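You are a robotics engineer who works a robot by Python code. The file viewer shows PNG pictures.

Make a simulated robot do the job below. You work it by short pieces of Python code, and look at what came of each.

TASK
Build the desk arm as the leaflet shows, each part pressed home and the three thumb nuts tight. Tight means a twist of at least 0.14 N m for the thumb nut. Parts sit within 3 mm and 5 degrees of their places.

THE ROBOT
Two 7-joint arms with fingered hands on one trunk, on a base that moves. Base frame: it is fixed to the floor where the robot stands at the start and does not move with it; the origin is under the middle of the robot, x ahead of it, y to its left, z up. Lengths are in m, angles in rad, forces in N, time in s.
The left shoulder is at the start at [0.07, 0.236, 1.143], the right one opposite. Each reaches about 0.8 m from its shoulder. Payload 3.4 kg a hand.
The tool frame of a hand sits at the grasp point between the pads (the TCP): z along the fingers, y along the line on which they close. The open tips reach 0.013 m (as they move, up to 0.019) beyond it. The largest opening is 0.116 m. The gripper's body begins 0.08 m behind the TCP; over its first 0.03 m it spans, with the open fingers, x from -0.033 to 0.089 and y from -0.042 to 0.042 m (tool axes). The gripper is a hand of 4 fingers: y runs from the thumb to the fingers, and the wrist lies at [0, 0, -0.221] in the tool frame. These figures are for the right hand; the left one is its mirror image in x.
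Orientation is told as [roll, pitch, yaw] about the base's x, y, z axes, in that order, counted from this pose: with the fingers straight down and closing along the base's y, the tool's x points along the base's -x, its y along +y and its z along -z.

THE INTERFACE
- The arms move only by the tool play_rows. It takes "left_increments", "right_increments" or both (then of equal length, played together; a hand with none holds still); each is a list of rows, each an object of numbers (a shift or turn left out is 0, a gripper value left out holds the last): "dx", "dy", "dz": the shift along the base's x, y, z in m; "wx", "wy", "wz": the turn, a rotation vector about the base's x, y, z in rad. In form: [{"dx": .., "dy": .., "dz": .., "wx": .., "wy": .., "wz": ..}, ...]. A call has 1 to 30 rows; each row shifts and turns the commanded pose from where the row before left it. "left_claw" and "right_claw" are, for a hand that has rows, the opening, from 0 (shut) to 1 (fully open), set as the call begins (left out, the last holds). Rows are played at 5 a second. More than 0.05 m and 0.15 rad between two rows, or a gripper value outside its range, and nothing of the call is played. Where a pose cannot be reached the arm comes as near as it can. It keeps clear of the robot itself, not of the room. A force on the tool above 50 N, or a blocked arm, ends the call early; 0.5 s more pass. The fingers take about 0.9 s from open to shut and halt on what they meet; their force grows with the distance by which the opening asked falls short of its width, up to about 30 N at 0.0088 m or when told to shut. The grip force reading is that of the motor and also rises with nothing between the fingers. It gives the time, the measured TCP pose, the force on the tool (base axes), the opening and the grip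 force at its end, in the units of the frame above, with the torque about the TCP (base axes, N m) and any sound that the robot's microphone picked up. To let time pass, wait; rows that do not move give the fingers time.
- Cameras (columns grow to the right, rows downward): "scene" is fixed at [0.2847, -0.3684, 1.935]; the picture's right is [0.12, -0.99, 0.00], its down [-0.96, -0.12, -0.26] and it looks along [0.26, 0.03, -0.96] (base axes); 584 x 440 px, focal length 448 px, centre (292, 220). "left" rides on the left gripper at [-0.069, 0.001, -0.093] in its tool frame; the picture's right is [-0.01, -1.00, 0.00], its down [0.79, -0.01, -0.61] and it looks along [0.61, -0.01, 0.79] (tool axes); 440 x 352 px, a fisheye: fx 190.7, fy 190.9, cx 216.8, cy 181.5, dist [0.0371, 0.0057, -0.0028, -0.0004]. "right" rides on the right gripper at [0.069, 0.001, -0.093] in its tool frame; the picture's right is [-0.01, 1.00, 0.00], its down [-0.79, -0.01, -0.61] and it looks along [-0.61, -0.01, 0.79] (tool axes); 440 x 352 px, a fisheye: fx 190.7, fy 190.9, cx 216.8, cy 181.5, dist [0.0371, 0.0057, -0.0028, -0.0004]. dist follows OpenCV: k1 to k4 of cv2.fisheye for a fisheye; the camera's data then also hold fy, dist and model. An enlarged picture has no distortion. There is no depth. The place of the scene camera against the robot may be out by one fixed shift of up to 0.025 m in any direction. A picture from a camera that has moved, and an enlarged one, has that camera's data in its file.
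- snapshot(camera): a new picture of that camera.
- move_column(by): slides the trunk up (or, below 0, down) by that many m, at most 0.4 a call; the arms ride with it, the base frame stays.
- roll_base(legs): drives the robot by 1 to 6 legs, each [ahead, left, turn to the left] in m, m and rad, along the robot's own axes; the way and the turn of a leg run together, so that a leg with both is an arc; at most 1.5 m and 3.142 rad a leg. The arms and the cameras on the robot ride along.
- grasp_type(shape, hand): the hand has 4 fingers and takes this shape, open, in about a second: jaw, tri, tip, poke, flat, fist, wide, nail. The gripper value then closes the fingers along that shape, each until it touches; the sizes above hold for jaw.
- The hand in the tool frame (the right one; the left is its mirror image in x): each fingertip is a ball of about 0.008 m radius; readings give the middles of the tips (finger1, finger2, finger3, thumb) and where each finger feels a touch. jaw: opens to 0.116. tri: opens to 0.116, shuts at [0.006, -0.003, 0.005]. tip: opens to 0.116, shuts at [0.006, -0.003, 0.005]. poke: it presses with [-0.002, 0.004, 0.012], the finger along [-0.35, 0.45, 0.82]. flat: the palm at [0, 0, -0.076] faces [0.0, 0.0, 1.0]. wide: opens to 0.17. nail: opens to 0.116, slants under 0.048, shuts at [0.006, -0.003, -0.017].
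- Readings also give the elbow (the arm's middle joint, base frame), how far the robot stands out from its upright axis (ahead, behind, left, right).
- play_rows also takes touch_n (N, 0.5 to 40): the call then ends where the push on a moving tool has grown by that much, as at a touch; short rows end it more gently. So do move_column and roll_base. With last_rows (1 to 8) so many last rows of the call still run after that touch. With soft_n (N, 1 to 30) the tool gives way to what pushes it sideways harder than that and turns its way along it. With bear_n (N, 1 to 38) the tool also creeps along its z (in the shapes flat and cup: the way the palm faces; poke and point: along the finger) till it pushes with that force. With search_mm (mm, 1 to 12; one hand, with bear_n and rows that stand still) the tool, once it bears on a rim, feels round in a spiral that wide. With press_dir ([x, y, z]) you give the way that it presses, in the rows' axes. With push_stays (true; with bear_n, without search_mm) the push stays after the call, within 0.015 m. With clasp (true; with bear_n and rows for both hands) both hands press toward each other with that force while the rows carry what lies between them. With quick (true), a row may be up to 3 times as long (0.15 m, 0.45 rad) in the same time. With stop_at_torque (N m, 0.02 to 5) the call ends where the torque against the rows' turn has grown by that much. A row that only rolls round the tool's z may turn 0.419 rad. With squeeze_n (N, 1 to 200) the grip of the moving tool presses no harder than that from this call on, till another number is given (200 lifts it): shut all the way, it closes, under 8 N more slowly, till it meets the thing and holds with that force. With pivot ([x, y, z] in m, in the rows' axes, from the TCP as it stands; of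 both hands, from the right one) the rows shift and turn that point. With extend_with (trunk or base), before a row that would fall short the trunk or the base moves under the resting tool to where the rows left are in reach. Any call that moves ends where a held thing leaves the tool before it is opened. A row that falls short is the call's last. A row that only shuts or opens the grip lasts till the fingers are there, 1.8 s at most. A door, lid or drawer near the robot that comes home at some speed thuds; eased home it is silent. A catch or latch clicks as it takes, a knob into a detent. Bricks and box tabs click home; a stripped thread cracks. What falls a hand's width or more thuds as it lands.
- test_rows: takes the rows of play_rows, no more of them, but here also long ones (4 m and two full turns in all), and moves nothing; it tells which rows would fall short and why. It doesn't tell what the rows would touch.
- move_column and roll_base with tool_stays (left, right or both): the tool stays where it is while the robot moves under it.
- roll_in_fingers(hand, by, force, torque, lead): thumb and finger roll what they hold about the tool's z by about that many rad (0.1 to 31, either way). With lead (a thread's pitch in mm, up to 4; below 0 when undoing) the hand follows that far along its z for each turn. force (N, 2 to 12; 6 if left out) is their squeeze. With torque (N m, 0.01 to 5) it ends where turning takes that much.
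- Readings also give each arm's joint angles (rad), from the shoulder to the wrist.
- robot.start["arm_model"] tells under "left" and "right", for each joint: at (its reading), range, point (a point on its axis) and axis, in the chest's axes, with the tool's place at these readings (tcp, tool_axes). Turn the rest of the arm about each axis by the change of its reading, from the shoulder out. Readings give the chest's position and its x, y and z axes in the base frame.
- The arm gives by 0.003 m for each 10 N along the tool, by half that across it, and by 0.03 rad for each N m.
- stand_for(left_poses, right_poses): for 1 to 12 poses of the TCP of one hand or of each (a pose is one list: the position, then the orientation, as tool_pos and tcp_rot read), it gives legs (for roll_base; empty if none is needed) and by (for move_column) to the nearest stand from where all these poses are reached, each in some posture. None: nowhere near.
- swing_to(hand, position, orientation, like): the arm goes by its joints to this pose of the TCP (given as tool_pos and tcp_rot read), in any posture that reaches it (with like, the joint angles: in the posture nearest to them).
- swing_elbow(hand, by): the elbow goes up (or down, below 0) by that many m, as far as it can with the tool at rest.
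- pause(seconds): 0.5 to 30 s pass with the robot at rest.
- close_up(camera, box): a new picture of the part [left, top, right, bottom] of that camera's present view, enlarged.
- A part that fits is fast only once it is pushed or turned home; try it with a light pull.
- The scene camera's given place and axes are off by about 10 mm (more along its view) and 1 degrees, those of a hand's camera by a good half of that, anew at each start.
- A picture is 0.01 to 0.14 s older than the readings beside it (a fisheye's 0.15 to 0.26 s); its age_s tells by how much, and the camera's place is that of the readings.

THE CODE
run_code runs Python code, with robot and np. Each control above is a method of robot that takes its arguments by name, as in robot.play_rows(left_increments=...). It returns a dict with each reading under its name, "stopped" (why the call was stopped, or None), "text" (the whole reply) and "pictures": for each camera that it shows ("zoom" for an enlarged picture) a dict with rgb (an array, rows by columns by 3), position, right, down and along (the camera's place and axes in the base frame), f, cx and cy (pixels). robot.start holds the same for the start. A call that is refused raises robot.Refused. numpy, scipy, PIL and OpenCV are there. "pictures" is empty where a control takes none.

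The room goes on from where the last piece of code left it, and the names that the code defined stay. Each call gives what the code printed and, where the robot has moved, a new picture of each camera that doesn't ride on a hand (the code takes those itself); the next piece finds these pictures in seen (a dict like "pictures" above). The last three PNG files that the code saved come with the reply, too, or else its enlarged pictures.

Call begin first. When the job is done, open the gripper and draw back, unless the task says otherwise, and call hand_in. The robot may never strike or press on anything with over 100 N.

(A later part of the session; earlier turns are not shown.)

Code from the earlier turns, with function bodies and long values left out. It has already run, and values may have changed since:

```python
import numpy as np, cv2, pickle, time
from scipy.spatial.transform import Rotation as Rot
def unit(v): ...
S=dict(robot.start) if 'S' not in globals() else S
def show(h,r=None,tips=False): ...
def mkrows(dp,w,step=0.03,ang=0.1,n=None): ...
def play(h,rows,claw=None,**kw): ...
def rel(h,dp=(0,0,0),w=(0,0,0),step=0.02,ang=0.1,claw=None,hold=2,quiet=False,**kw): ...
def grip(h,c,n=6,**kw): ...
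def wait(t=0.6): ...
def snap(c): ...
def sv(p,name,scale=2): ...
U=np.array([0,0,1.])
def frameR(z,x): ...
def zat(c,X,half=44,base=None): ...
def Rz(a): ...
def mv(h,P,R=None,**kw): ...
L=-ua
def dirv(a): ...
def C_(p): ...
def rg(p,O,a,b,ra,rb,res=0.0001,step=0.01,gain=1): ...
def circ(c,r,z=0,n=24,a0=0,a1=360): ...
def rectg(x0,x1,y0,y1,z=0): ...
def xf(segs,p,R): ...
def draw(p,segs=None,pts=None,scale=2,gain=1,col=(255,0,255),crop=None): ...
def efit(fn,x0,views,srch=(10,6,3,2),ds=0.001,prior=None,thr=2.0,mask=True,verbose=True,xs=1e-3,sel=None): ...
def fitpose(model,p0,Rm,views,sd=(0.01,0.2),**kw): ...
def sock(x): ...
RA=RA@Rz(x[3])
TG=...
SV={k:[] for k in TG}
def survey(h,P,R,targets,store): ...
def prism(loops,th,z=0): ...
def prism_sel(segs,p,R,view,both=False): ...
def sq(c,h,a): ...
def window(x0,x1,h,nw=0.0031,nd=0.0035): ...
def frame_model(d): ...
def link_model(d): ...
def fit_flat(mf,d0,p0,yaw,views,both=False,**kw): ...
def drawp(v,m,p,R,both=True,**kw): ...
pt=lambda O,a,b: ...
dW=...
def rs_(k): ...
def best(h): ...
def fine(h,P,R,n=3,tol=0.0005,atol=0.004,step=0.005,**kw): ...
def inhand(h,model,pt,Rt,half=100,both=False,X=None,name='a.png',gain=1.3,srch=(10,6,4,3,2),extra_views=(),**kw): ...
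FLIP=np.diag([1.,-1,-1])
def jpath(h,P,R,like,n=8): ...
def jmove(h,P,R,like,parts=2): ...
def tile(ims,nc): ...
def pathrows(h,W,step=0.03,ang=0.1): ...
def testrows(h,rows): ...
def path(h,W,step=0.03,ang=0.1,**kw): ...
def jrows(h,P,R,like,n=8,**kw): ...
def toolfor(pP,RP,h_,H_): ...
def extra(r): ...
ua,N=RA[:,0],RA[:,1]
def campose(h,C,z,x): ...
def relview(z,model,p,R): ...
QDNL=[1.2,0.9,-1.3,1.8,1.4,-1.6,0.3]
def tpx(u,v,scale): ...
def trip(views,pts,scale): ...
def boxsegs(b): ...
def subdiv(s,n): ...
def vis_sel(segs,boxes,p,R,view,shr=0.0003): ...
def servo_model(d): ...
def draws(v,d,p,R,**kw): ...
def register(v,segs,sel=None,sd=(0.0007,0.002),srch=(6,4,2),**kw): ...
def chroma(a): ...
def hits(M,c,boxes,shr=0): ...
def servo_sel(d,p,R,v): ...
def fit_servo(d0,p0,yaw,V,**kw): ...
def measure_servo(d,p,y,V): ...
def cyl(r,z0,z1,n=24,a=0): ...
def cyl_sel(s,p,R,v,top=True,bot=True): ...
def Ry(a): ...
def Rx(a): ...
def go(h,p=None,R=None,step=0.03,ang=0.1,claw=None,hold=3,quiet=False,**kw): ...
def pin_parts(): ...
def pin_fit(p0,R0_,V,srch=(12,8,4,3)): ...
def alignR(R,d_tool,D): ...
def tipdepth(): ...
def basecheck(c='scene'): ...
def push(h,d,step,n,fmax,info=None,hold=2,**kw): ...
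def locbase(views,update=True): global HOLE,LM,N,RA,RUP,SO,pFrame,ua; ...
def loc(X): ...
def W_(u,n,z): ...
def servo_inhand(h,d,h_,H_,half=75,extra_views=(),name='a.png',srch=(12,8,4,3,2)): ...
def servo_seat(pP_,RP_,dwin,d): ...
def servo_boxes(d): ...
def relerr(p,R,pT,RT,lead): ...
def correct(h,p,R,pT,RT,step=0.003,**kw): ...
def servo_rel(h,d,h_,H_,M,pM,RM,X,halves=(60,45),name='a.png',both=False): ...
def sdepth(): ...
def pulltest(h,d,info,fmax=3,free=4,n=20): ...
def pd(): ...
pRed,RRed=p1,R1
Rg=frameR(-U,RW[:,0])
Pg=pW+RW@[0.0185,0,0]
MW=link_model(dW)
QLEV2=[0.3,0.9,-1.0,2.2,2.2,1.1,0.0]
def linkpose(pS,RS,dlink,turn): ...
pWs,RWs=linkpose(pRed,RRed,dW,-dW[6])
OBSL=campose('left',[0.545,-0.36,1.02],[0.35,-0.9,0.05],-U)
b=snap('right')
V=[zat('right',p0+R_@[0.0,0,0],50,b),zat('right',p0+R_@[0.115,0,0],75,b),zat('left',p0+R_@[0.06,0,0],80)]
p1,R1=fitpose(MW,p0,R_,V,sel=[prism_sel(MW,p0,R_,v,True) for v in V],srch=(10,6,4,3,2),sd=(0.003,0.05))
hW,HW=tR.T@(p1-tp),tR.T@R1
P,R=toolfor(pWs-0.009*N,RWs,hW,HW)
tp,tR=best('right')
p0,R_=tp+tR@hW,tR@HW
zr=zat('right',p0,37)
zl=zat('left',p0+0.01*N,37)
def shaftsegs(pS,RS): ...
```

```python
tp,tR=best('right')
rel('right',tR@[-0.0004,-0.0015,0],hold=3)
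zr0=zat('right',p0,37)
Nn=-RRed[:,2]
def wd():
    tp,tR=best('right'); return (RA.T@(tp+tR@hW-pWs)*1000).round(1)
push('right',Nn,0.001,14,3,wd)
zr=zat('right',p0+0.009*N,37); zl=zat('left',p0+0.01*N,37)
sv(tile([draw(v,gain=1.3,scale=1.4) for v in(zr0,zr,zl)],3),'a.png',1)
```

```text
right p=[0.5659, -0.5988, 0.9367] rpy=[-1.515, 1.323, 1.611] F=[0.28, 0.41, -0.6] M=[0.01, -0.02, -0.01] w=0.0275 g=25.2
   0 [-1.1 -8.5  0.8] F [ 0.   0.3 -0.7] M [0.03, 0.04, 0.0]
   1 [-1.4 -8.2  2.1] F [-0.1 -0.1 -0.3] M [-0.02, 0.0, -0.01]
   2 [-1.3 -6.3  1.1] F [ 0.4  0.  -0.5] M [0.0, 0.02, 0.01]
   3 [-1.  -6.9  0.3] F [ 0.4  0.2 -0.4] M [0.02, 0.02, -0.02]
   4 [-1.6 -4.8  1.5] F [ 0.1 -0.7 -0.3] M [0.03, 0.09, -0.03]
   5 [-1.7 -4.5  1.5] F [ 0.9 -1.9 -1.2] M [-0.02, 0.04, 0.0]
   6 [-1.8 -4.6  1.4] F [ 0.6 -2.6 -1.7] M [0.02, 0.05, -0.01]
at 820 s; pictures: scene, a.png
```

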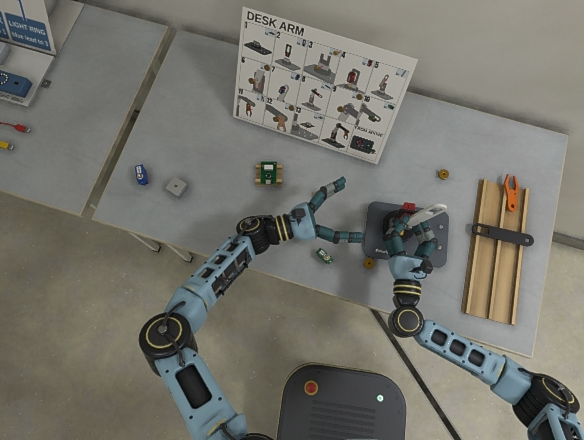

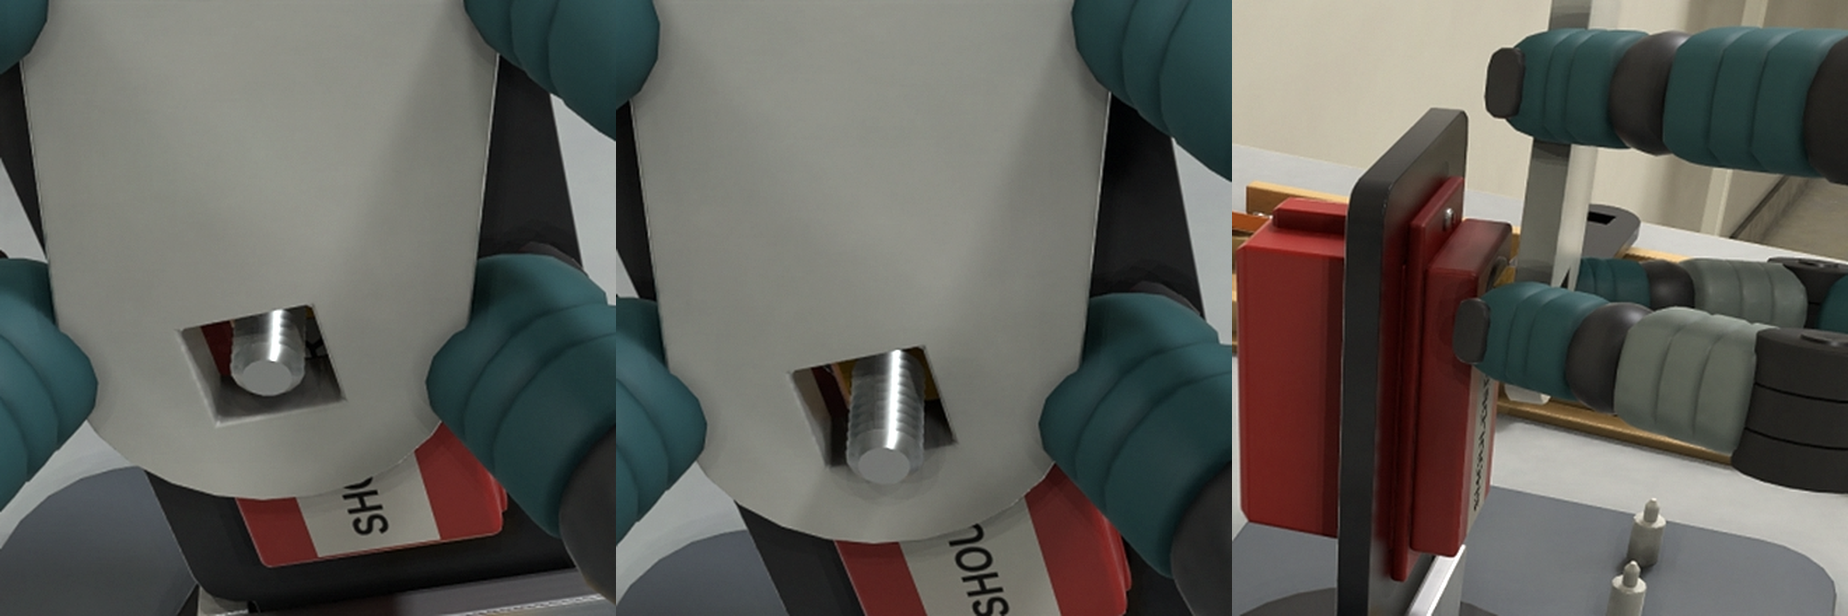

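```python
src=r'''
def cpush(h,d,step,n,fmax,info=None,gain=0.00035,dead=0.5,bias=None,until=None,maxlat=0.0008):
    """push along d in steps, giving way to side forces"""
    d=unit(d); b=np.zeros(3) if bias is None else np.array(bias); r=None
    for i in range(n):
        Fm=np.array(S.get(h+'_mean force',S[h+'_wrist_force']))-b; lat=Fm-d*np.dot(Fm,d); l=np.linalg.norm(lat)
        dl=lat/max(l,1e-9)*min(maxlat,max(0,l-dead)*gain)
        adv=step if -np.dot(Fm,d)<fmax else 0
        r=play(h,mkrows(d*adv+dl,[0,0,0],n=1)+[{}]*3,touch_n=min(40,fmax+3))
        Fm=np.array(S.get(h+'_mean force',S[h+'_wrist_force']))-b
        print('  ',i,info() if info else S[h+'_tool_pos'],'F',(RA.T@Fm).round(1),'M',(RA.T@np.array(S[h+'_moment'])).round(2),*extra(r))
        if r['stopped'] or 'heard' in r['text']: break
        if -np.dot(Fm,d)>=fmax and np.linalg.norm(Fm-d*np.dot(Fm,d))<1.2: break
        if until and until(): break
    return r
'''
open('/workdir/tools23.py','w').write(src); exec(src)
tp,tR=best('right')
rel('right',tR@[-0.0005,0.0009,0],hold=3)
cpush('right',Nn,0.001,10,4,wd,bias=[0,0,-0.4])
zr=zat('right',p0+0.009*N,37); zl=zat('left',p0+0.01*N,37)
sv(tile([draw(v,gain=1.3,scale=1.6) for v in(zr,zl)],3),'a.png',1)
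```

```text
right p=[0.5727, -0.5997, 0.936] rpy=[-1.514, 1.325, 1.615] F=[-0.69, 0.2, -1.16] M=[0.01, 0.03, -0.01] w=0.0275 g=24.7
   0 [-1.  -1.7 -0.4] F [-0.1 -0.6 -1.2] M [-0.02  0.02 -0.03]
   1 [-1.  -1.7 -0.4] F [ 0.2 -0.7 -1.2] M [-0.06  0.01  0.03]
   2 [-1.7 -0.9 -0.6] F [ 0.  -0.2  0. ] M [-0.04  0.01  0.01]
   3 [-1.2 -0.1 -0.5] F [-0.5 -1.3 -0.5] M [-0.07 -0.   -0.07]
   4 [-1.3  0.4 -0.7] F [ 0.7 -3.8  1. ] M [-0.11  0.01 -0.04]
   5 [-0.9 -0.5 -0. ] F [-0.5 -5.1  0.3] M [-0.05 -0.   -0.03]
at 827 s; pictures: scene, a.png
```

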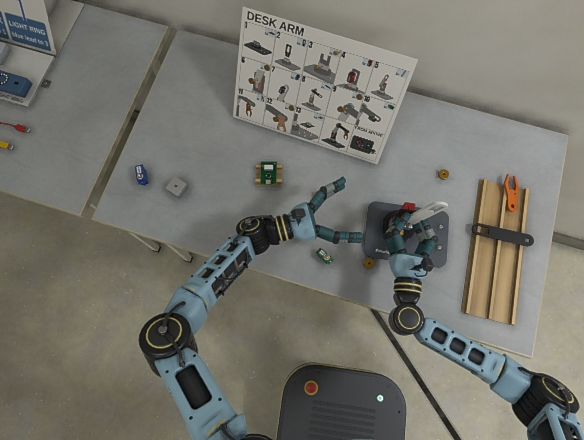

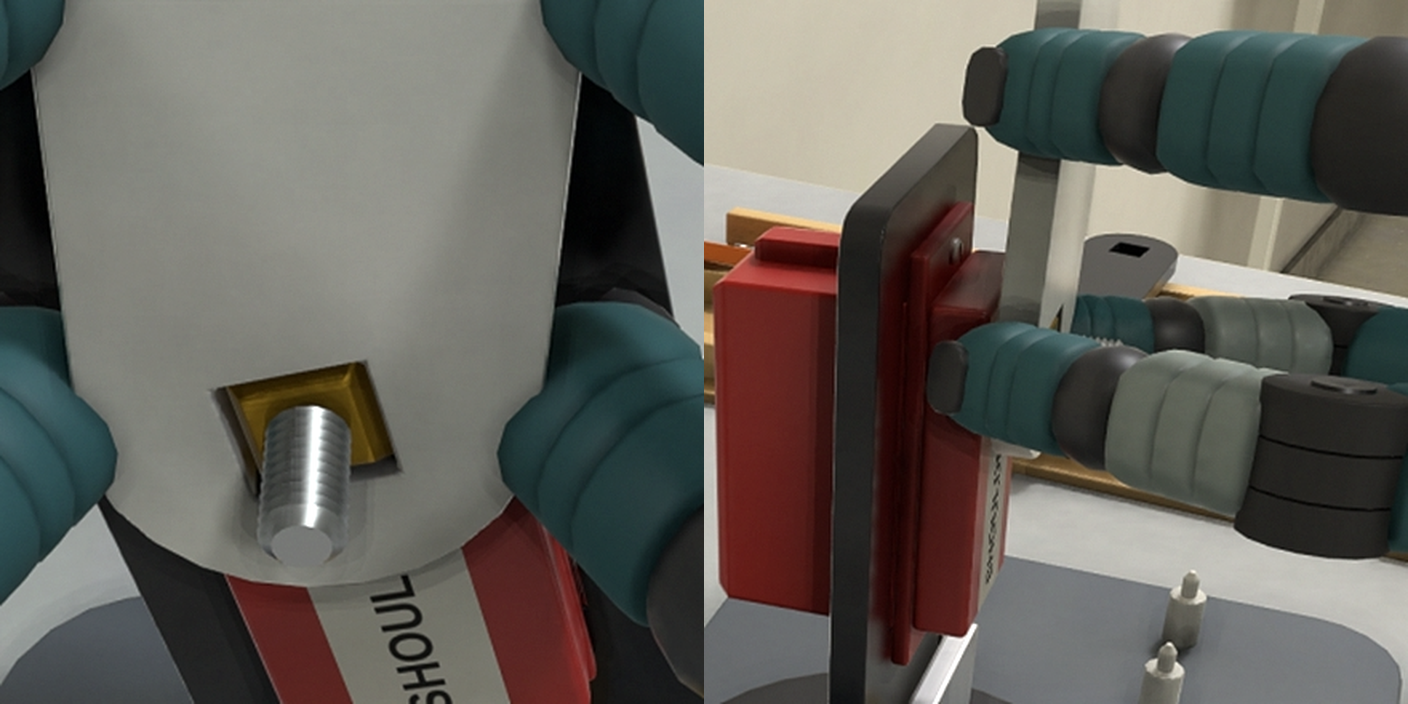

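```python
cpush('right',Nn,0.001,8,9.5,wd,bias=[0,0,-0.4])
zl=zat('left',p0+0.01*N,45)
sv(draw(zl,gain=1.3,scale=1.6),'a.png',1)
```

```text
0 [-0.9  0.   0.4] F [ 0.8 -7.1 -1. ] M [-0.14 -0.03 -0.15] heard: snap
at 829 s; pictures: scene, a.png
```

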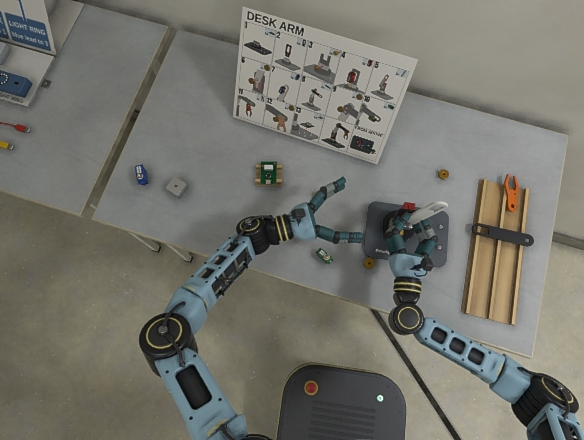

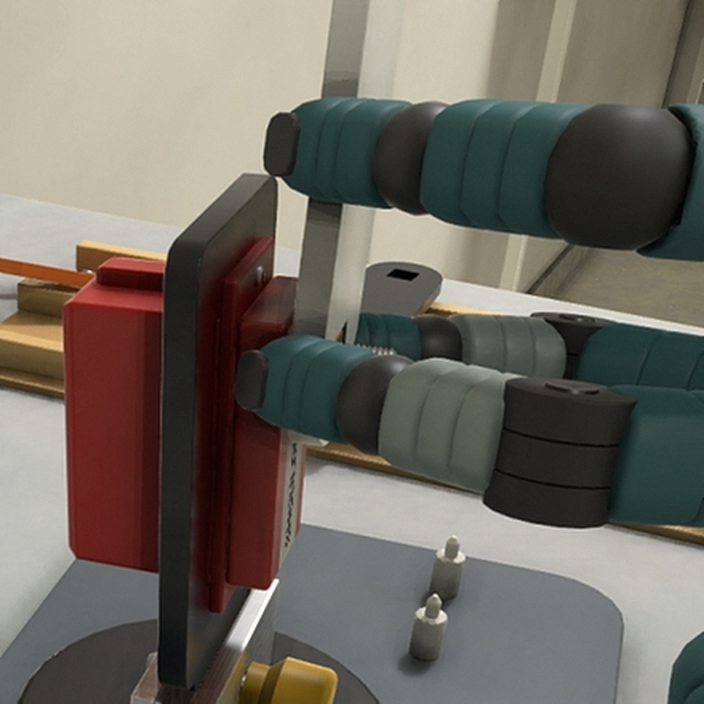

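```python
rel('right',-0.0025*Nn,step=0.001)
grip('right',0.45,n=5)
rel('right',-0.045*N,step=0.008)
mv('right',[0.47,-0.64,0.95],frameR(N,U),claw=1); wait(0.5)
V=[zat('right',pWs+0.02*U,60),zat('left',pWs+0.04*U,70)]
p1,R1=fitpose(MW,pWs,RWs,V,sel=[prism_sel(MW,pWs,RWs,v,True) for v in V],srch=(10,6,4,3,2),sd=(0.003,0.05)); relerr(p1,R1,pWs,RWs,[0,0,0])
sv(tile([drawp(v,MW,p1,R1,gain=1.2,scale=1.5) for v in V],3),'a.png',1)
mv('right',[0.46,-0.78,0.97],frameR(N,U))
mv('left',[0.50,-0.30,0.99],frameR(dirv(-30),-U)); print(S['left_joint angles'])
```

```text
right p=[0.5745, -0.5998, 0.9357] rpy=[-1.51, 1.324, 1.614] F=[-4.07, 1.15, 0.28] M=[-0.03, 0.07, -0.11] w=0.0275 g=24.6
right p=[0.5773, -0.5995, 0.9337] rpy=[-1.514, 1.325, 1.613] F=[-0.82, 0.12, 0.23] M=[0.01, 0.01, 0.03] w=0.0527 g=0.2
   tips=[[0.019, 0.0331, 0.0038], [-0.019, 0.0347, 0.0041], [-0.019, -0.0336, 0.0039], [0.0195, -0.035, 0.0037]]
right p=[0.5324, -0.5989, 0.9354] rpy=[-1.514, 1.325, 1.613] F=[0.28, -0.11, 0.62] M=[0.02, 0.0, -0.01] w=0.0527 g=0.0
right at [0.4674, -0.6414, 0.949] err [2.6 1.4 1. ] [ 0.1  0.  -0.1] F [-0.65, -0.57, 0.49] w 0.1158
efit n=781/2104 med|r|=0.34px inl=0.79
offset mm [-1.67  1.83 -3.9 ] turn deg [ 0.91  0.81 -2.87]
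right at [0.4613, -0.778, 0.9718] err [-1.3 -2.  -1.8] [ 0.1 -0.2  0.1] F [-0.21, -0.47, 0.31] w 0.1158
left at [0.5004, -0.2991, 0.9901] err [-0.4 -0.9 -0.1] [ 0.1 -0.2 -0.2] F [-0.64, 0.5, 0.44] w 0.116
[0.239, 1.573, -0.967, 2.094, 1.391, 0.628, 1.379]
at 839 s; pictures: scene, a.png
```

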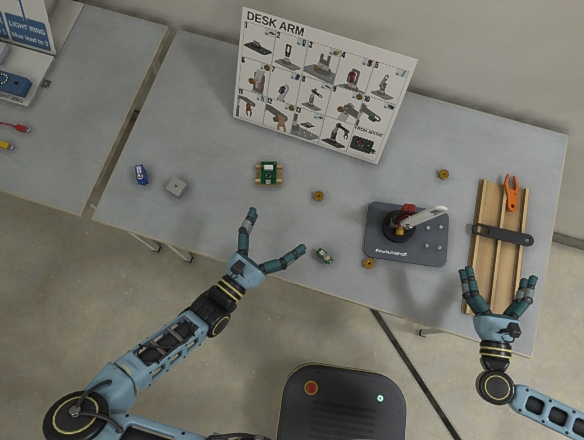

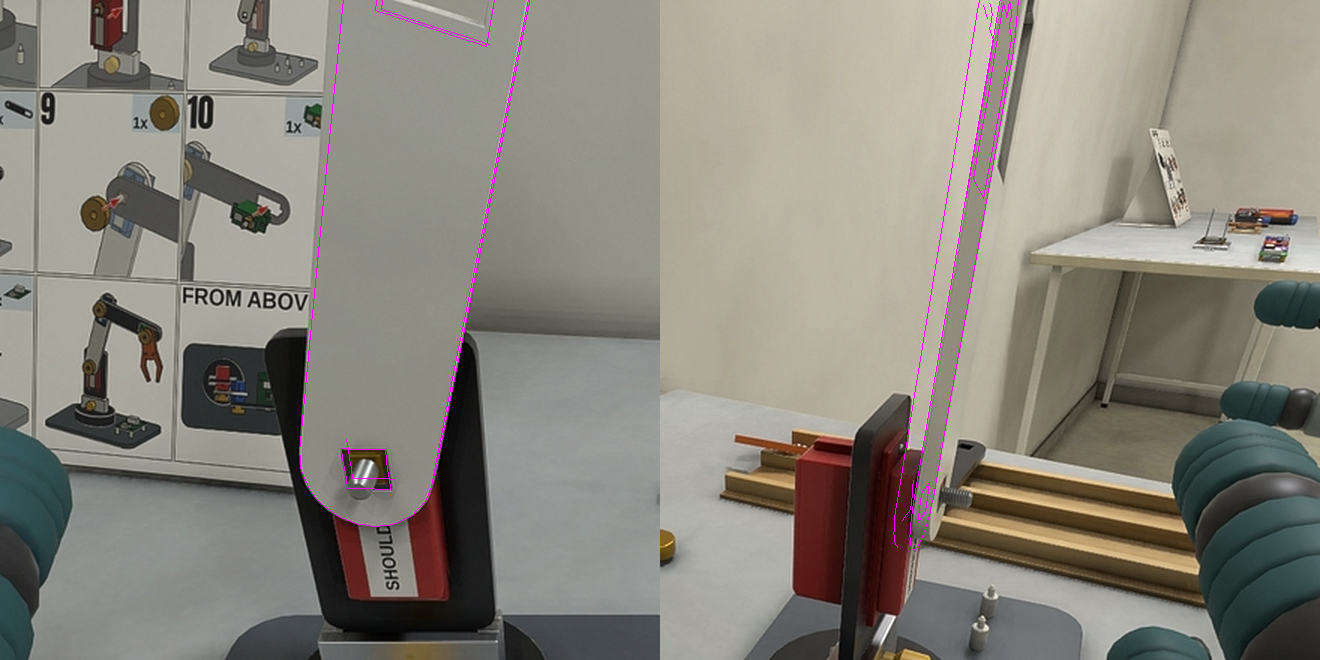

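```python
jrows('left',[0.45,-0.25,0.98],frameR(-U,-dirv(-110)),QDNL)
T4={'green':(TG['green']-[0,0,0.01],0.04),'nut2':(TG['nut2']-[0,0,0.005],0.025)}
for P,R in [([0.50,-0.38,0.92],frameR(-U,-dirv(-100))),([0.46,-0.42,0.91],frameR(-U,-dirv(180))),([0.48,-0.42,0.91],frameR(-U,-dirv(110))),([0.47,-0.47,0.90],frameR(-U,-dirv(120))),([0.44,-0.50,0.89],frameR(-U,-dirv(180))),([0.46,-0.46,0.91],frameR(-U,-dirv(-90))),([0.48,-0.43,0.91],frameR(-U,-dirv(-20)))]:
    survey('left',np.array(P),R,T4,SV)
sv(tile([p['rgb'] for k in('nut2','green') for p in SV[k]],len(SV['green'])),'a.png',0.6)
```

```text
left p=[0.4498, -0.2491, 0.9784] rpy=[-0.002, 0.003, -1.947] F=[-1.2, -0.2, 0.0] M=[-0.02, -0.01, -0.04] w=0.116 g=0.2
   q [1.97, 1.22, -2.012, 1.922, 1.674, -1.47, 0.314] elbow [0.1969, -0.0791, 1.228]
ok [ 0.5  -0.38  0.92] [1.808, 0.74, -2.026, 1.695, 1.714, -1.257, 0.719]
ok [ 0.46 -0.42  0.91] [1.789, 0.7, -2.011, 1.833, 1.658, -1.244, -0.487]
ok [ 0.48 -0.42  0.91] [1.747, 0.677, -1.958, 1.747, 1.663, -1.278, -1.763]
ok [ 0.47 -0.47  0.9 ] [1.696, 0.543, -1.943, 1.719, 1.634, -1.246, -1.473]
ok [ 0.44 -0.5   0.89] [1.714, 0.469, -1.988, 1.787, 1.625, -1.199, -0.29]
ok [ 0.46 -0.46  0.91] [1.785, 0.572, -2.011, 1.782, 1.693, -1.218, 1.147]
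ok [ 0.48 -0.43  0.91] [1.805, 0.607, -2.059, 1.723, 1.712, -1.199, 2.262]
at 871 s; pictures: scene, a.png
```

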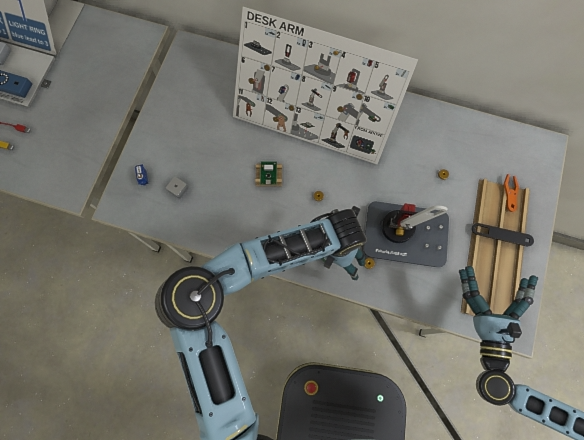

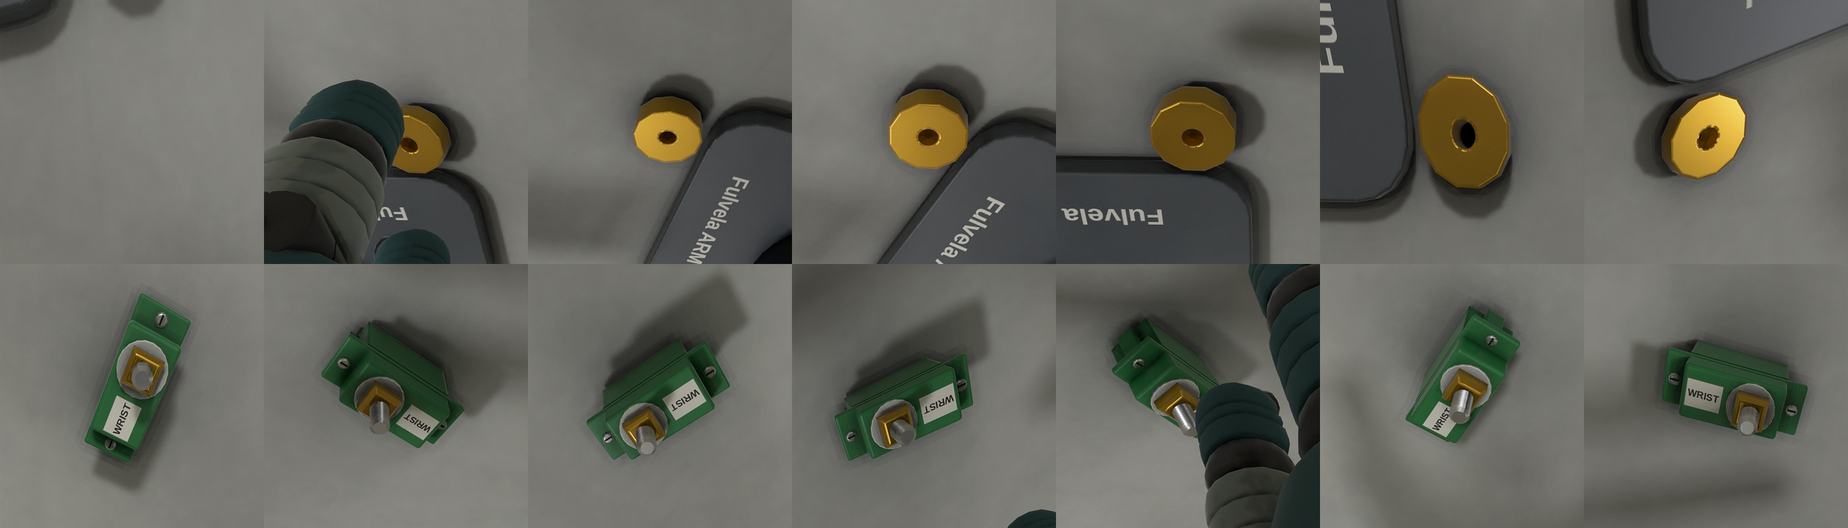

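```python
V=SV['nut2']
X,e=trip(V,{2:(667,137),3:(928,137),4:(1192,137),5:(1465,135),6:(1708,138)},0.6); print(X,e)
V=[V[i] for i in(2,3,4,5,6)]
ims=[rg(v,X,ua,N,(-.02,.02),(-.02,.02),0.0001,step=0.005,gain=1.2) for v in V[1:4]]
best_=None
for a in np.radians([0,10,20]):
    sel=[cyl_sel(cyl(.0137,-.009,0,12,a),X,np.eye(3),v) for v in V]
    x=efit(lambda x:xf(cyl(x[3],-x[4],0,12,x[5]),x[:3],np.eye(3)),np.r_[X,.0137,.009,a],V,sel=sel,feat=chroma,thr=4,srch=(10,6,4,3),xs=[1e-3]*5+[.05]); print(x,np.degrees(x[5])%30)
pN2,dN,aN2=x[:3],x[3:5],x[5]
m0=cyl(dN[0],-dN[1],0,12,aN2)
ims+=[draw(v,xf(m0[cyl_sel(m0,pN2,np.eye(3),v)],pN2,np.eye(3)),gain=1.2,scale=0.9) for v in V[1:4]]
G=SV['green']; tipG,e=trip(G,{0:(144,375),1:(379,424),2:(646,447),3:(906,437),5:(1460,413),6:(1747,427)},0.6); lab,e2=trip(G,{0:(122,419),1:(417,426),2:(685,400),3:(942,403),6:(1704,395)},0.6); print(tipG,lab)
yG=np.arctan2(*(tipG-lab)[[1,0]]); print(np.degrees(yG),np.linalg.norm((tipG-lab)[:2]))
pG,yG,dG,W=measure_servo([.0095,-.0225,.0083,.030,.0094,.0022,.007,-.0213,-.0094,.0043,.005,.0055,0,.0168,.0079],np.r_[tipG[:2],tipG[2]-0.0168],yG,[G[i] for i in(0,1,2,3,5,6)])
ims+=[draws(v,dG,pG,Rz(yG),gain=1.6,scale=0.9) for v in W[1:4]]
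sv(tile(ims,3),'a.png',1)
```

```text
[ 0.4934 -0.5293  0.8147] [0.0005 0.0005 0.0004 0.0006 0.0002]
efit n=461/1380 med|r|=0.93px inl=0.52
[ 0.4936 -0.5293  0.8145  0.0133  0.0082  0.1474] 8.443622020115436
efit n=462/1380 med|r|=0.79px inl=0.56
[ 0.4936 -0.5293  0.8146  0.0132  0.0085  0.1871] 10.719059432939368
efit n=465/1380 med|r|=0.92px inl=0.52
[ 0.4936 -0.5293  0.8147  0.0132  0.0088  0.2159] 12.369317810395685
[ 0.493  -0.4216  0.8492] [ 0.5024 -0.4094  0.8348]
-127.41737756709573 0.015428222788556142
[array([0.9, 0.2, 0.1]), array([ 1.5,  0.8, -2.5]), array([ 0.8, -1.3, -1.9]), array([ 1.1,  0.1, -1.6]), array([ 1. ,  1.6, -1.8]), array([-0.7,  0.4, -2.1])]
efit n=1406/4560 med|r|=0.40px inl=0.81
[ 0.4933 -0.4214  0.8324] -126.946436002057 {'xa': 9.8, 'xb': -22.0, 'hw': 8.3, 'H': 30.2, 'zf': 9.5, 'tf': 1.8, 'ear': 7.1, 'l0': -20.8, 'l1': -9.5, 'lw': 4.3, 'sh': 5.0, 'sz': 5.5, 'sa': 0.0, 'zt': 16.8, 'dr': 8.0}
[array([-0.2,  0.2,  0.7]), array([ 0.4,  0.2, -1. ]), array([ 0. , -1.6, -0. ]), array([ 0.4, -0.2,  0. ]), array([-0. ,  0.8, -0.2]), array([-1.2,  0.2, -0.5])]
efit n=1378/4416 med|r|=0.36px inl=0.86
[ 0.4941 -0.4211  0.8309] -126.65241747241616 {'xa': 9.8, 'xb': -21.9, 'hw': 8.3, 'H': 30.2, 'zf': 9.5, 'tf': 1.6, 'ear': 7.2, 'l0': -20.8, 'l1': -9.5, 'lw': 4.4, 'sh': 5.0, 'sz': 5.5, 'sa': 0.0, 'zt': 16.8, 'dr': 8.0}
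at 871 s; pictures: a.png
```

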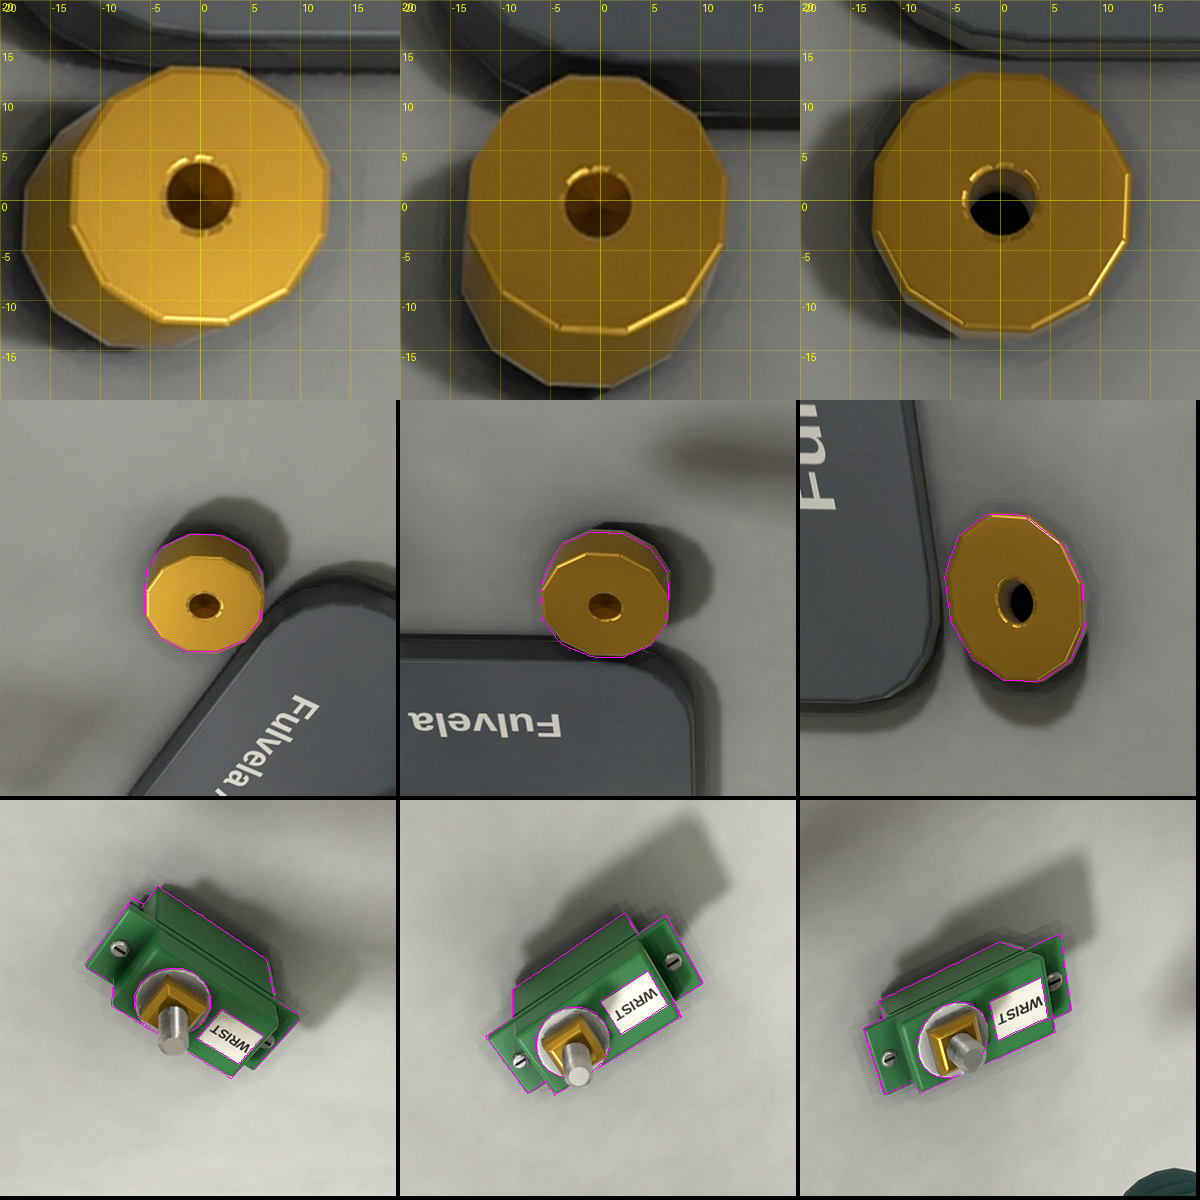

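```python
NEAR={'left':np.array([-0.019,0,0.0045]),'right':np.array([0.019,0,0.0045])}
yawc=np.radians(-4.0); cd=np.array([np.cos(yawc),np.sin(yawc),0])
Rg=frameR(-U,-cd); Pg=pN2-0.0035*U-Rg@NEAR['left']
mv('left',Pg+0.08*U,Rg,claw=0.34); go('left',Pg+0.018*U,Rg,step=0.01,touch_n=3)
z=zat('left',pN2,45); m0=cyl(dN[0],-dN[1],0,12,aN2)
zq=register(z,xf(m0,pN2,np.eye(3)),cyl_sel(m0,pN2,np.eye(3),z),feat=chroma,thr=4,srch=(10,6,3,2)); print(zq['reg']*1000, S['left_joint angles'])
sv(draw(z,xf(m0,pN2,np.eye(3)),gain=1.3,scale=1.5),'a.png',1)
```

```text
left at [0.4735, -0.5266, 0.8955] err [ 1.2 -1.4  0.2] [-0.1  0.   0.3] F [0.23, -0.11, -0.02] w 0.0387
left at [0.4733, -0.5265, 0.834] err [ 1.4 -1.5 -0.3] [ 0.1 -0.1  0.4] F [0.16, 0.01, -0.29] w 0.0397
[ 0.1817 -0.8739 -0.2775 -0.8569 -0.267  -0.2393] [1.635, 0.274, -2.084, 1.501, 1.679, -1.079, 2.705]
at 876 s; pictures: scene, a.png
```

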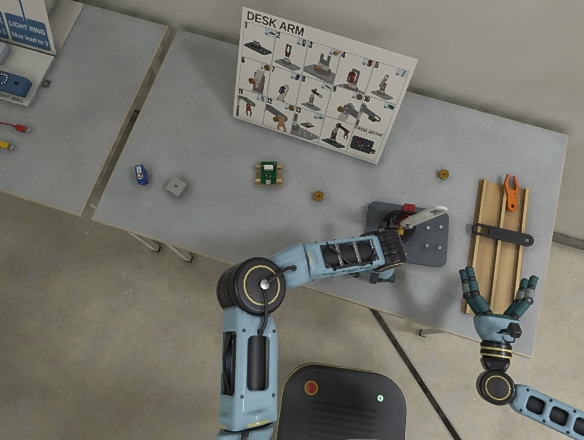

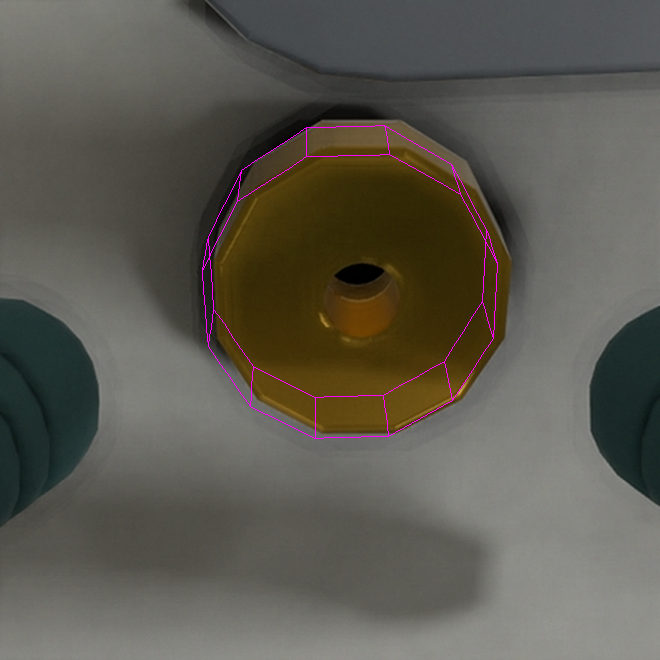

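```python
Pg=Pg+[0.0001,-0.0005,0]
go('left',Pg+0.003*U,Rg,step=0.005,touch_n=3)
fine('left',Pg,Rg,n=3,tol=0.0006,touch_n=3)
grip('left',0.0,n=7,squeeze_n=20); print(S.get('left_touch'))
rel('left',[0,0,0.024],step=0.004,hold=3); print(S.get('left_touch'))
src=r'''
def nut_model(a=np.pi/12): 
    return np.concatenate([cyl(.0132,-.0088,0,12,a),circ((0,0),.0036,0,12)])
def nut_sel(m,p,R,v,hole=False):
    s=cyl_sel(m[:36],p,R,v); c=R.T@(C_(v)['position']-p)
    return s+(list(range(36,48)) if hole and c[2]>0.01 else [])
def nut_fit(p0,R_,V,srch=(12,8,4,3),sd=(0.004,0.05)):
    m=nut_model(); p,R=fitpose(m,p0,R_,V,sel=[nut_sel(m,p0,R_,v) for v in V],srch=srch,feat=chroma,thr=4,sd=sd)
    return p,R
def drawn(v,p,R,more=None,**kw):
    m=nut_model(); s=xf(m[nut_sel(m,p,R,v,True)],p,R)
    return draw(v,s if more is None else np.concatenate([s,more]),**kw)
'''
open('/workdir/tools24.py','w').write(src); exec(src)
hN=NEAR['left']-[0,0,0.0035]; HN=FLIP.copy()
tp,tR=best('left'); z=zat('left',tp+tR@hN,45); p1,R1=nut_fit(tp+tR@hN,tR@HN,[z],sd=(0.002,0.02))
print(tR.T@(p1-tp)*1000,np.degrees(Rot.from_matrix(tR.T@R1@HN.T).as_rotvec()))
sv(drawn(z,p1,R1,gain=1.3,scale=1.5),'a.png',1)
```

```text
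left at [0.4748, -0.529, 0.8199] err [-0.   0.5 -1.2] [ 0.   0.3 -0.2] F [-0.46, 0.12, 0.01] w 0.0397
fine err mm [-1.67 -0.21  0.99] deg [-0.04  0.13 -0.29] F [-0.33, 0.1, 0.05]
left p=[0.4759, -0.5277, 0.8155] rpy=[0.001, -0.003, -0.066] F=[0.03, 0.1, 0.14] M=[-0.01, 0.0, 0.01] w=0.0078 g=0.0
   tips=[[-0.0194, 0.0076, 0.0009], [0.0191, 0.0049, 0.0048], [0.0192, -0.006, 0.004], [-0.0196, -0.0087, 0.0016]]
None
left p=[0.4749, -0.527, 0.8402] rpy=[0.001, -0.003, -0.066] F=[0.15, 0.09, -0.22] M=[0.01, -0.01, -0.04] w=0.0 g=13.8
[[-0.013, 0.002, 0.0042], None, None, [-0.0138, 0.0003, 0.0025]]
efit n=0/252 med|r|=nanpx inl=nan
[-19.  -0.   1.] [0. 0. 0.]
at 886 s; pictures: scene, a.png
```

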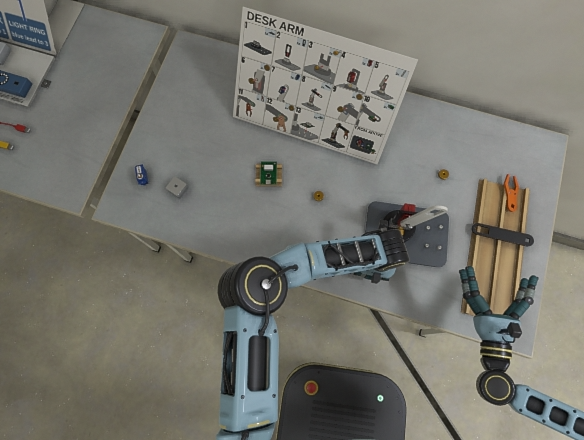

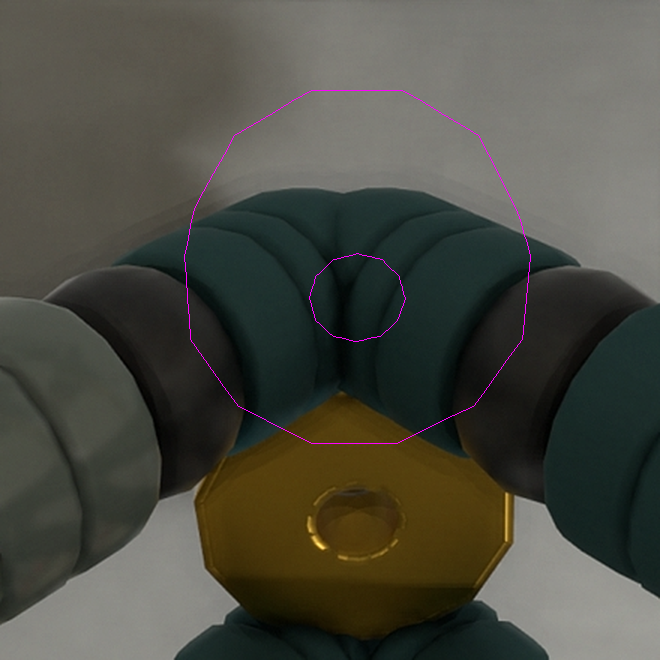

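```python
r=wait(1.0); show('left',r,tips=True); print(S.get('left_touch'))
tp,tR=best('left'); hN=np.array([0,0,0.001])
z=zat('left',tp+tR@hN,45); p1,R1=nut_fit(tp+tR@hN,tR@HN,[z],sd=(0.003,0.05))
print(tR.T@(p1-tp)*1000,np.degrees(Rot.from_matrix(tR.T@R1@HN.T).as_rotvec()))
sv(tile([drawn(z,p1,R1,gain=1.5,scale=1.5),drawn(zat('right',p1,37),p1,R1,gain=1.5,scale=1.5)],2),'a.png',1)
```

```text
left p=[0.4749, -0.527, 0.8401] rpy=[0.001, -0.003, -0.066] F=[0.23, -0.08, -0.31] M=[0.03, -0.01, 0.03] w=0.0 g=14.2
   tips=[[-0.0191, 0.0053, 0.005], [0.0191, 0.0008, 0.0035], [0.0188, -0.0052, 0.0064], [-0.0203, -0.0022, 0.0018]]
None
efit n=24/252 med|r|=1.16px inl=0.42
[ 0.0151 -0.3221 -0.8584] [-0.4092 -0.0828 -0.9447]
at 887 s; pictures: scene, a.png
```

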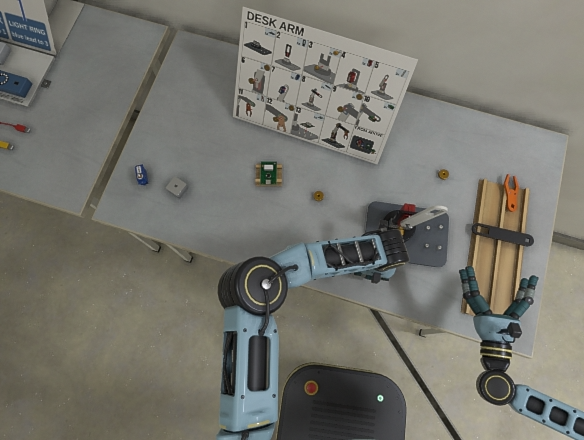

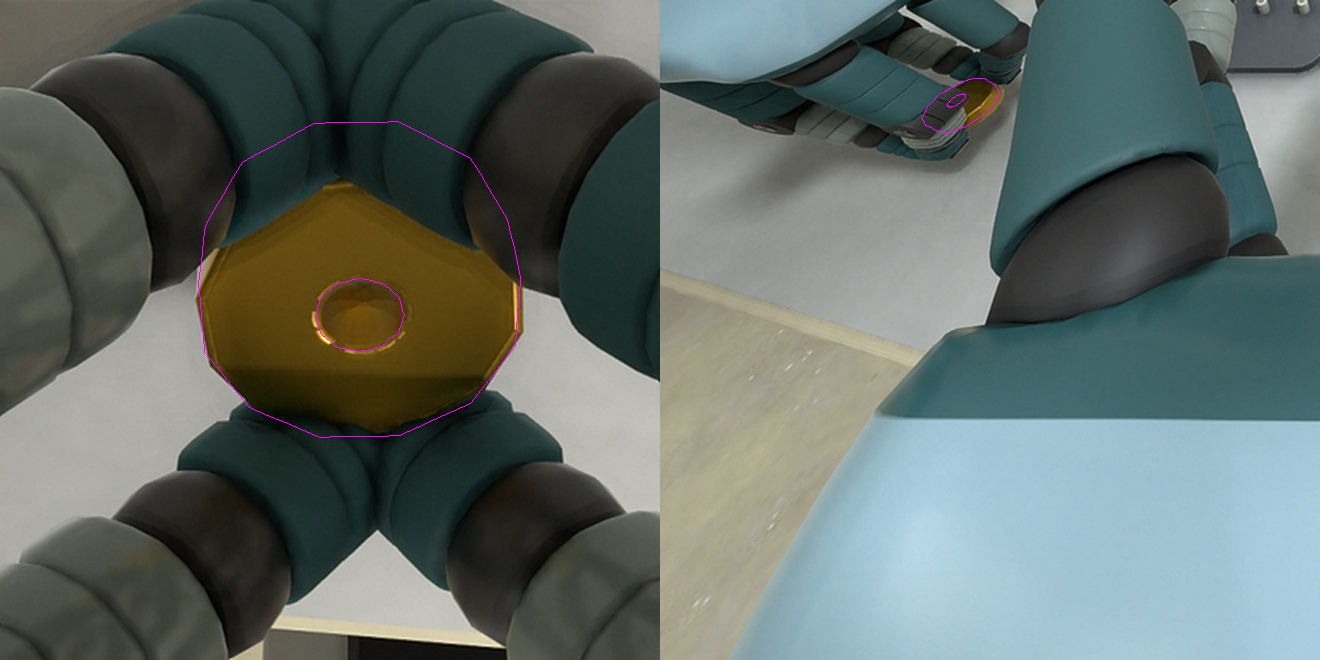

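```python
rel('left',[-0.004,0.004,-0.016],step=0.004,touch_n=2)
push('left',-U,0.001,14,1.0)
grip('left',0.34,n=5)
rel('left',[0,0,0.022],step=0.005)
tp,tR=best('left'); X=np.r_[tp[:2],pN2[2]]
z=zat('left',X,50); sv(rg(z,X,tR[:,1],-tR[:,0],(-.025,.025),(-.025,.025),0.00007,step=0.005,gain=1.3),'a.png',1); print(X,tR)
```

```text
left p=[0.4708, -0.5248, 0.8226] rpy=[0.001, -0.003, -0.066] F=[0.24, -0.05, -0.37] M=[0.02, -0.05, -0.01] w=0.0 g=13.8
   0 [0.4695, -0.5233, 0.823] F [-0.2 -0.1 -0.8] M [-0.03, 0.02, 0.01]
   1 [0.4708, -0.523, 0.8215] F [ 0.1 -0.1 -0.3] M [0.0, 0.0, 0.03]
   2 [0.4698, -0.5227, 0.82] F [-0.3 -0.  -0.1] M [0.03, 0.0, 0.02]
   3 [0.4703, -0.5236, 0.8203] F [ 0.3 -0.1  0.1] M [0.03, -0.03, 0.06]
   4 [0.4709, -0.5234, 0.8185] F [ 0.1  0.3 -0.5] M [-0.01, 0.0, -0.01]
   5 [0.471, -0.5238, 0.8171] F [-0.1  0.4 -0.2] M [0.03, -0.01, 0.01]
   6 [0.4698, -0.5233, 0.8164] F [-0.1 -0.1 -0.6] M [0.0, -0.02, 0.02]
   7 [0.4711, -0.5242, 0.8156] F [0.2 0.1 0.2] M [0.0, 0.02, 0.0]
   8 [0.471, -0.5243, 0.8153] F [0.1 0.5 3.1] M [0.0, 0.09, 0.02]
left p=[0.4705, -0.5236, 0.8143] rpy=[0.001, -0.003, -0.066] F=[0.21, -0.08, 1.23] M=[0.02, 0.0, 0.0] w=0.0401 g=0.0
   tips=[[-0.0183, 0.0282, 0.0054], [0.018, 0.0287, 0.004], [0.0188, -0.0275, 0.0056], [-0.0184, -0.0284, 0.0051]]
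left p=[0.47, -0.5234, 0.8356] rpy=[0.001, -0.003, -0.066] F=[-0.18, 0.36, 0.19] M=[0.01, 0.0, 0.02] w=0.0397 g=0.1
[ 0.4697 -0.5248  0.8147] [[-0.9979  0.0648  0.0029]
 [ 0.0648  0.9979  0.0012]
 [-0.0028  0.0013 -1.    ]]
at 900 s; pictures: scene, a.png
```

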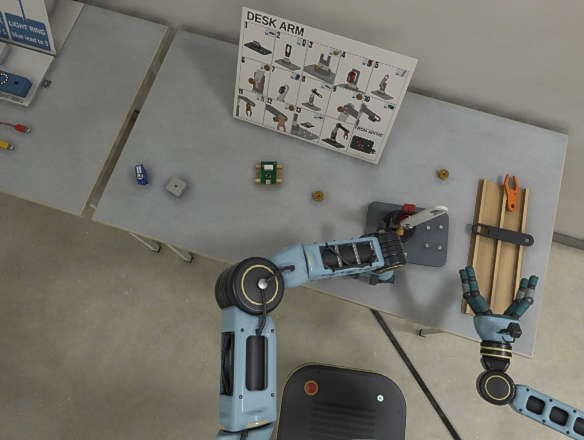

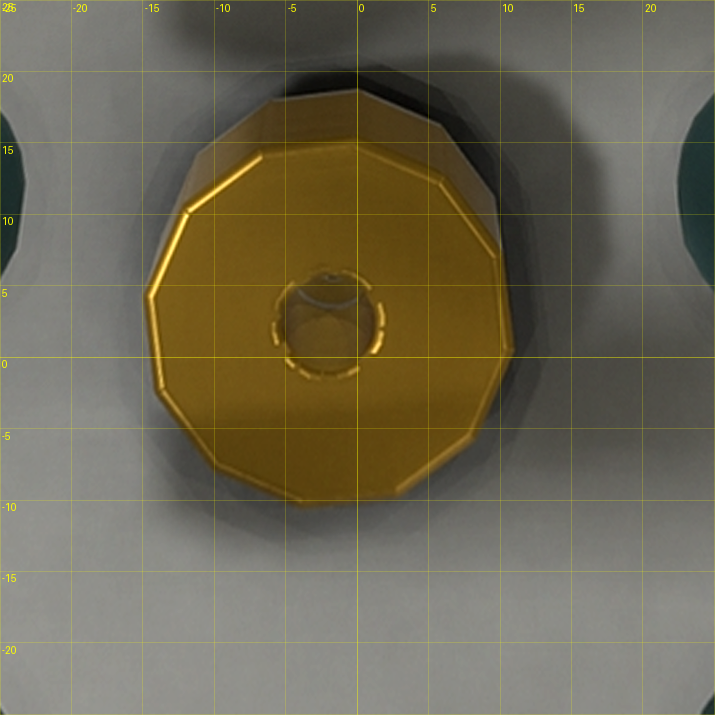

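```python
a_,b_=tR[:,1],-tR[:,0]
pN2=X-0.002*a_+0.0022*b_; pN2[2]=0.8143
yd=unit((a_*np.cos(np.radians(7))+b_*np.sin(np.radians(7)))*[1,1,0]); Rg=frameR(-U,np.cross(yd,-U)); print(Rg)
Pg=pN2-Rg@NEAR['left']; Pg[2]=0.8165
go('left',Pg+0.015*U,Rg,step=0.005); go('left',Pg+0.002*U,Rg,step=0.005,touch_n=3); fine('left',Pg,Rg,n=3,tol=0.0006,touch_n=3)
ims=[]
for c in (0.34,0.27,0.23,0.19):
    play('left',[{}]*6,c,squeeze_n=6); print(c,S['left_gripper_width'],S['left_grip_force'],S['left_fingertips'],S.get('left_touch'))
    ims.append(draw(zat('left',pN2,50),gain=1.4,scale=1.0))
sv(tile(ims,4),'a.png',1)
```

```text
[[-0.9826  0.186  -0.    ]
 [ 0.186   0.9826 -0.    ]
 [ 0.     -0.     -1.    ]]
left at [0.4541, -0.5223, 0.8316] err [-1.  -1.1 -0.1] [0.3 0.3 0.3] F [-0.03, 0.01, 0.33] w 0.0397
left at [0.4532, -0.5236, 0.8188] err [-0.1  0.2 -0.3] [-0.4 -0.   0.2] F [0.05, 0.04, -0.24] w 0.0397
fine err mm [ 0.47 -1.68 -0.05] deg [-0.01  0.34  0.13] F [0.06, -0.01, -0.16]
0.34 0.0397 0.1 [[-0.0193, 0.0279, 0.0051], [0.018, 0.0287, 0.004], [0.0188, -0.0275, 0.0056], [-0.0184, -0.0284, 0.0051]] None
0.27 0.0307 0.1 [[-0.0188, 0.0242, 0.0051], [0.0181, 0.0228, 0.0045], [0.0196, -0.0241, 0.0052], [-0.0189, -0.0228, 0.0052]] None
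0.23 0.0268 0.1 [[-0.0193, 0.0218, 0.0049], [0.0187, 0.0207, 0.0044], [0.0192, -0.0214, 0.0038], [-0.019, -0.0217, 0.005]] None
0.19 0.023 3.0 [[-0.019, 0.02, 0.0036], [0.0195, 0.0144, 0.0024], [0.0186, -0.0142, 0.0031], [-0.019, -0.0188, 0.0033]] [[-0.0195, 0.0136, 0.004], None, None, [-0.021, -0.0131, 0.0038]]
at 912 s; pictures: scene, a.png
```

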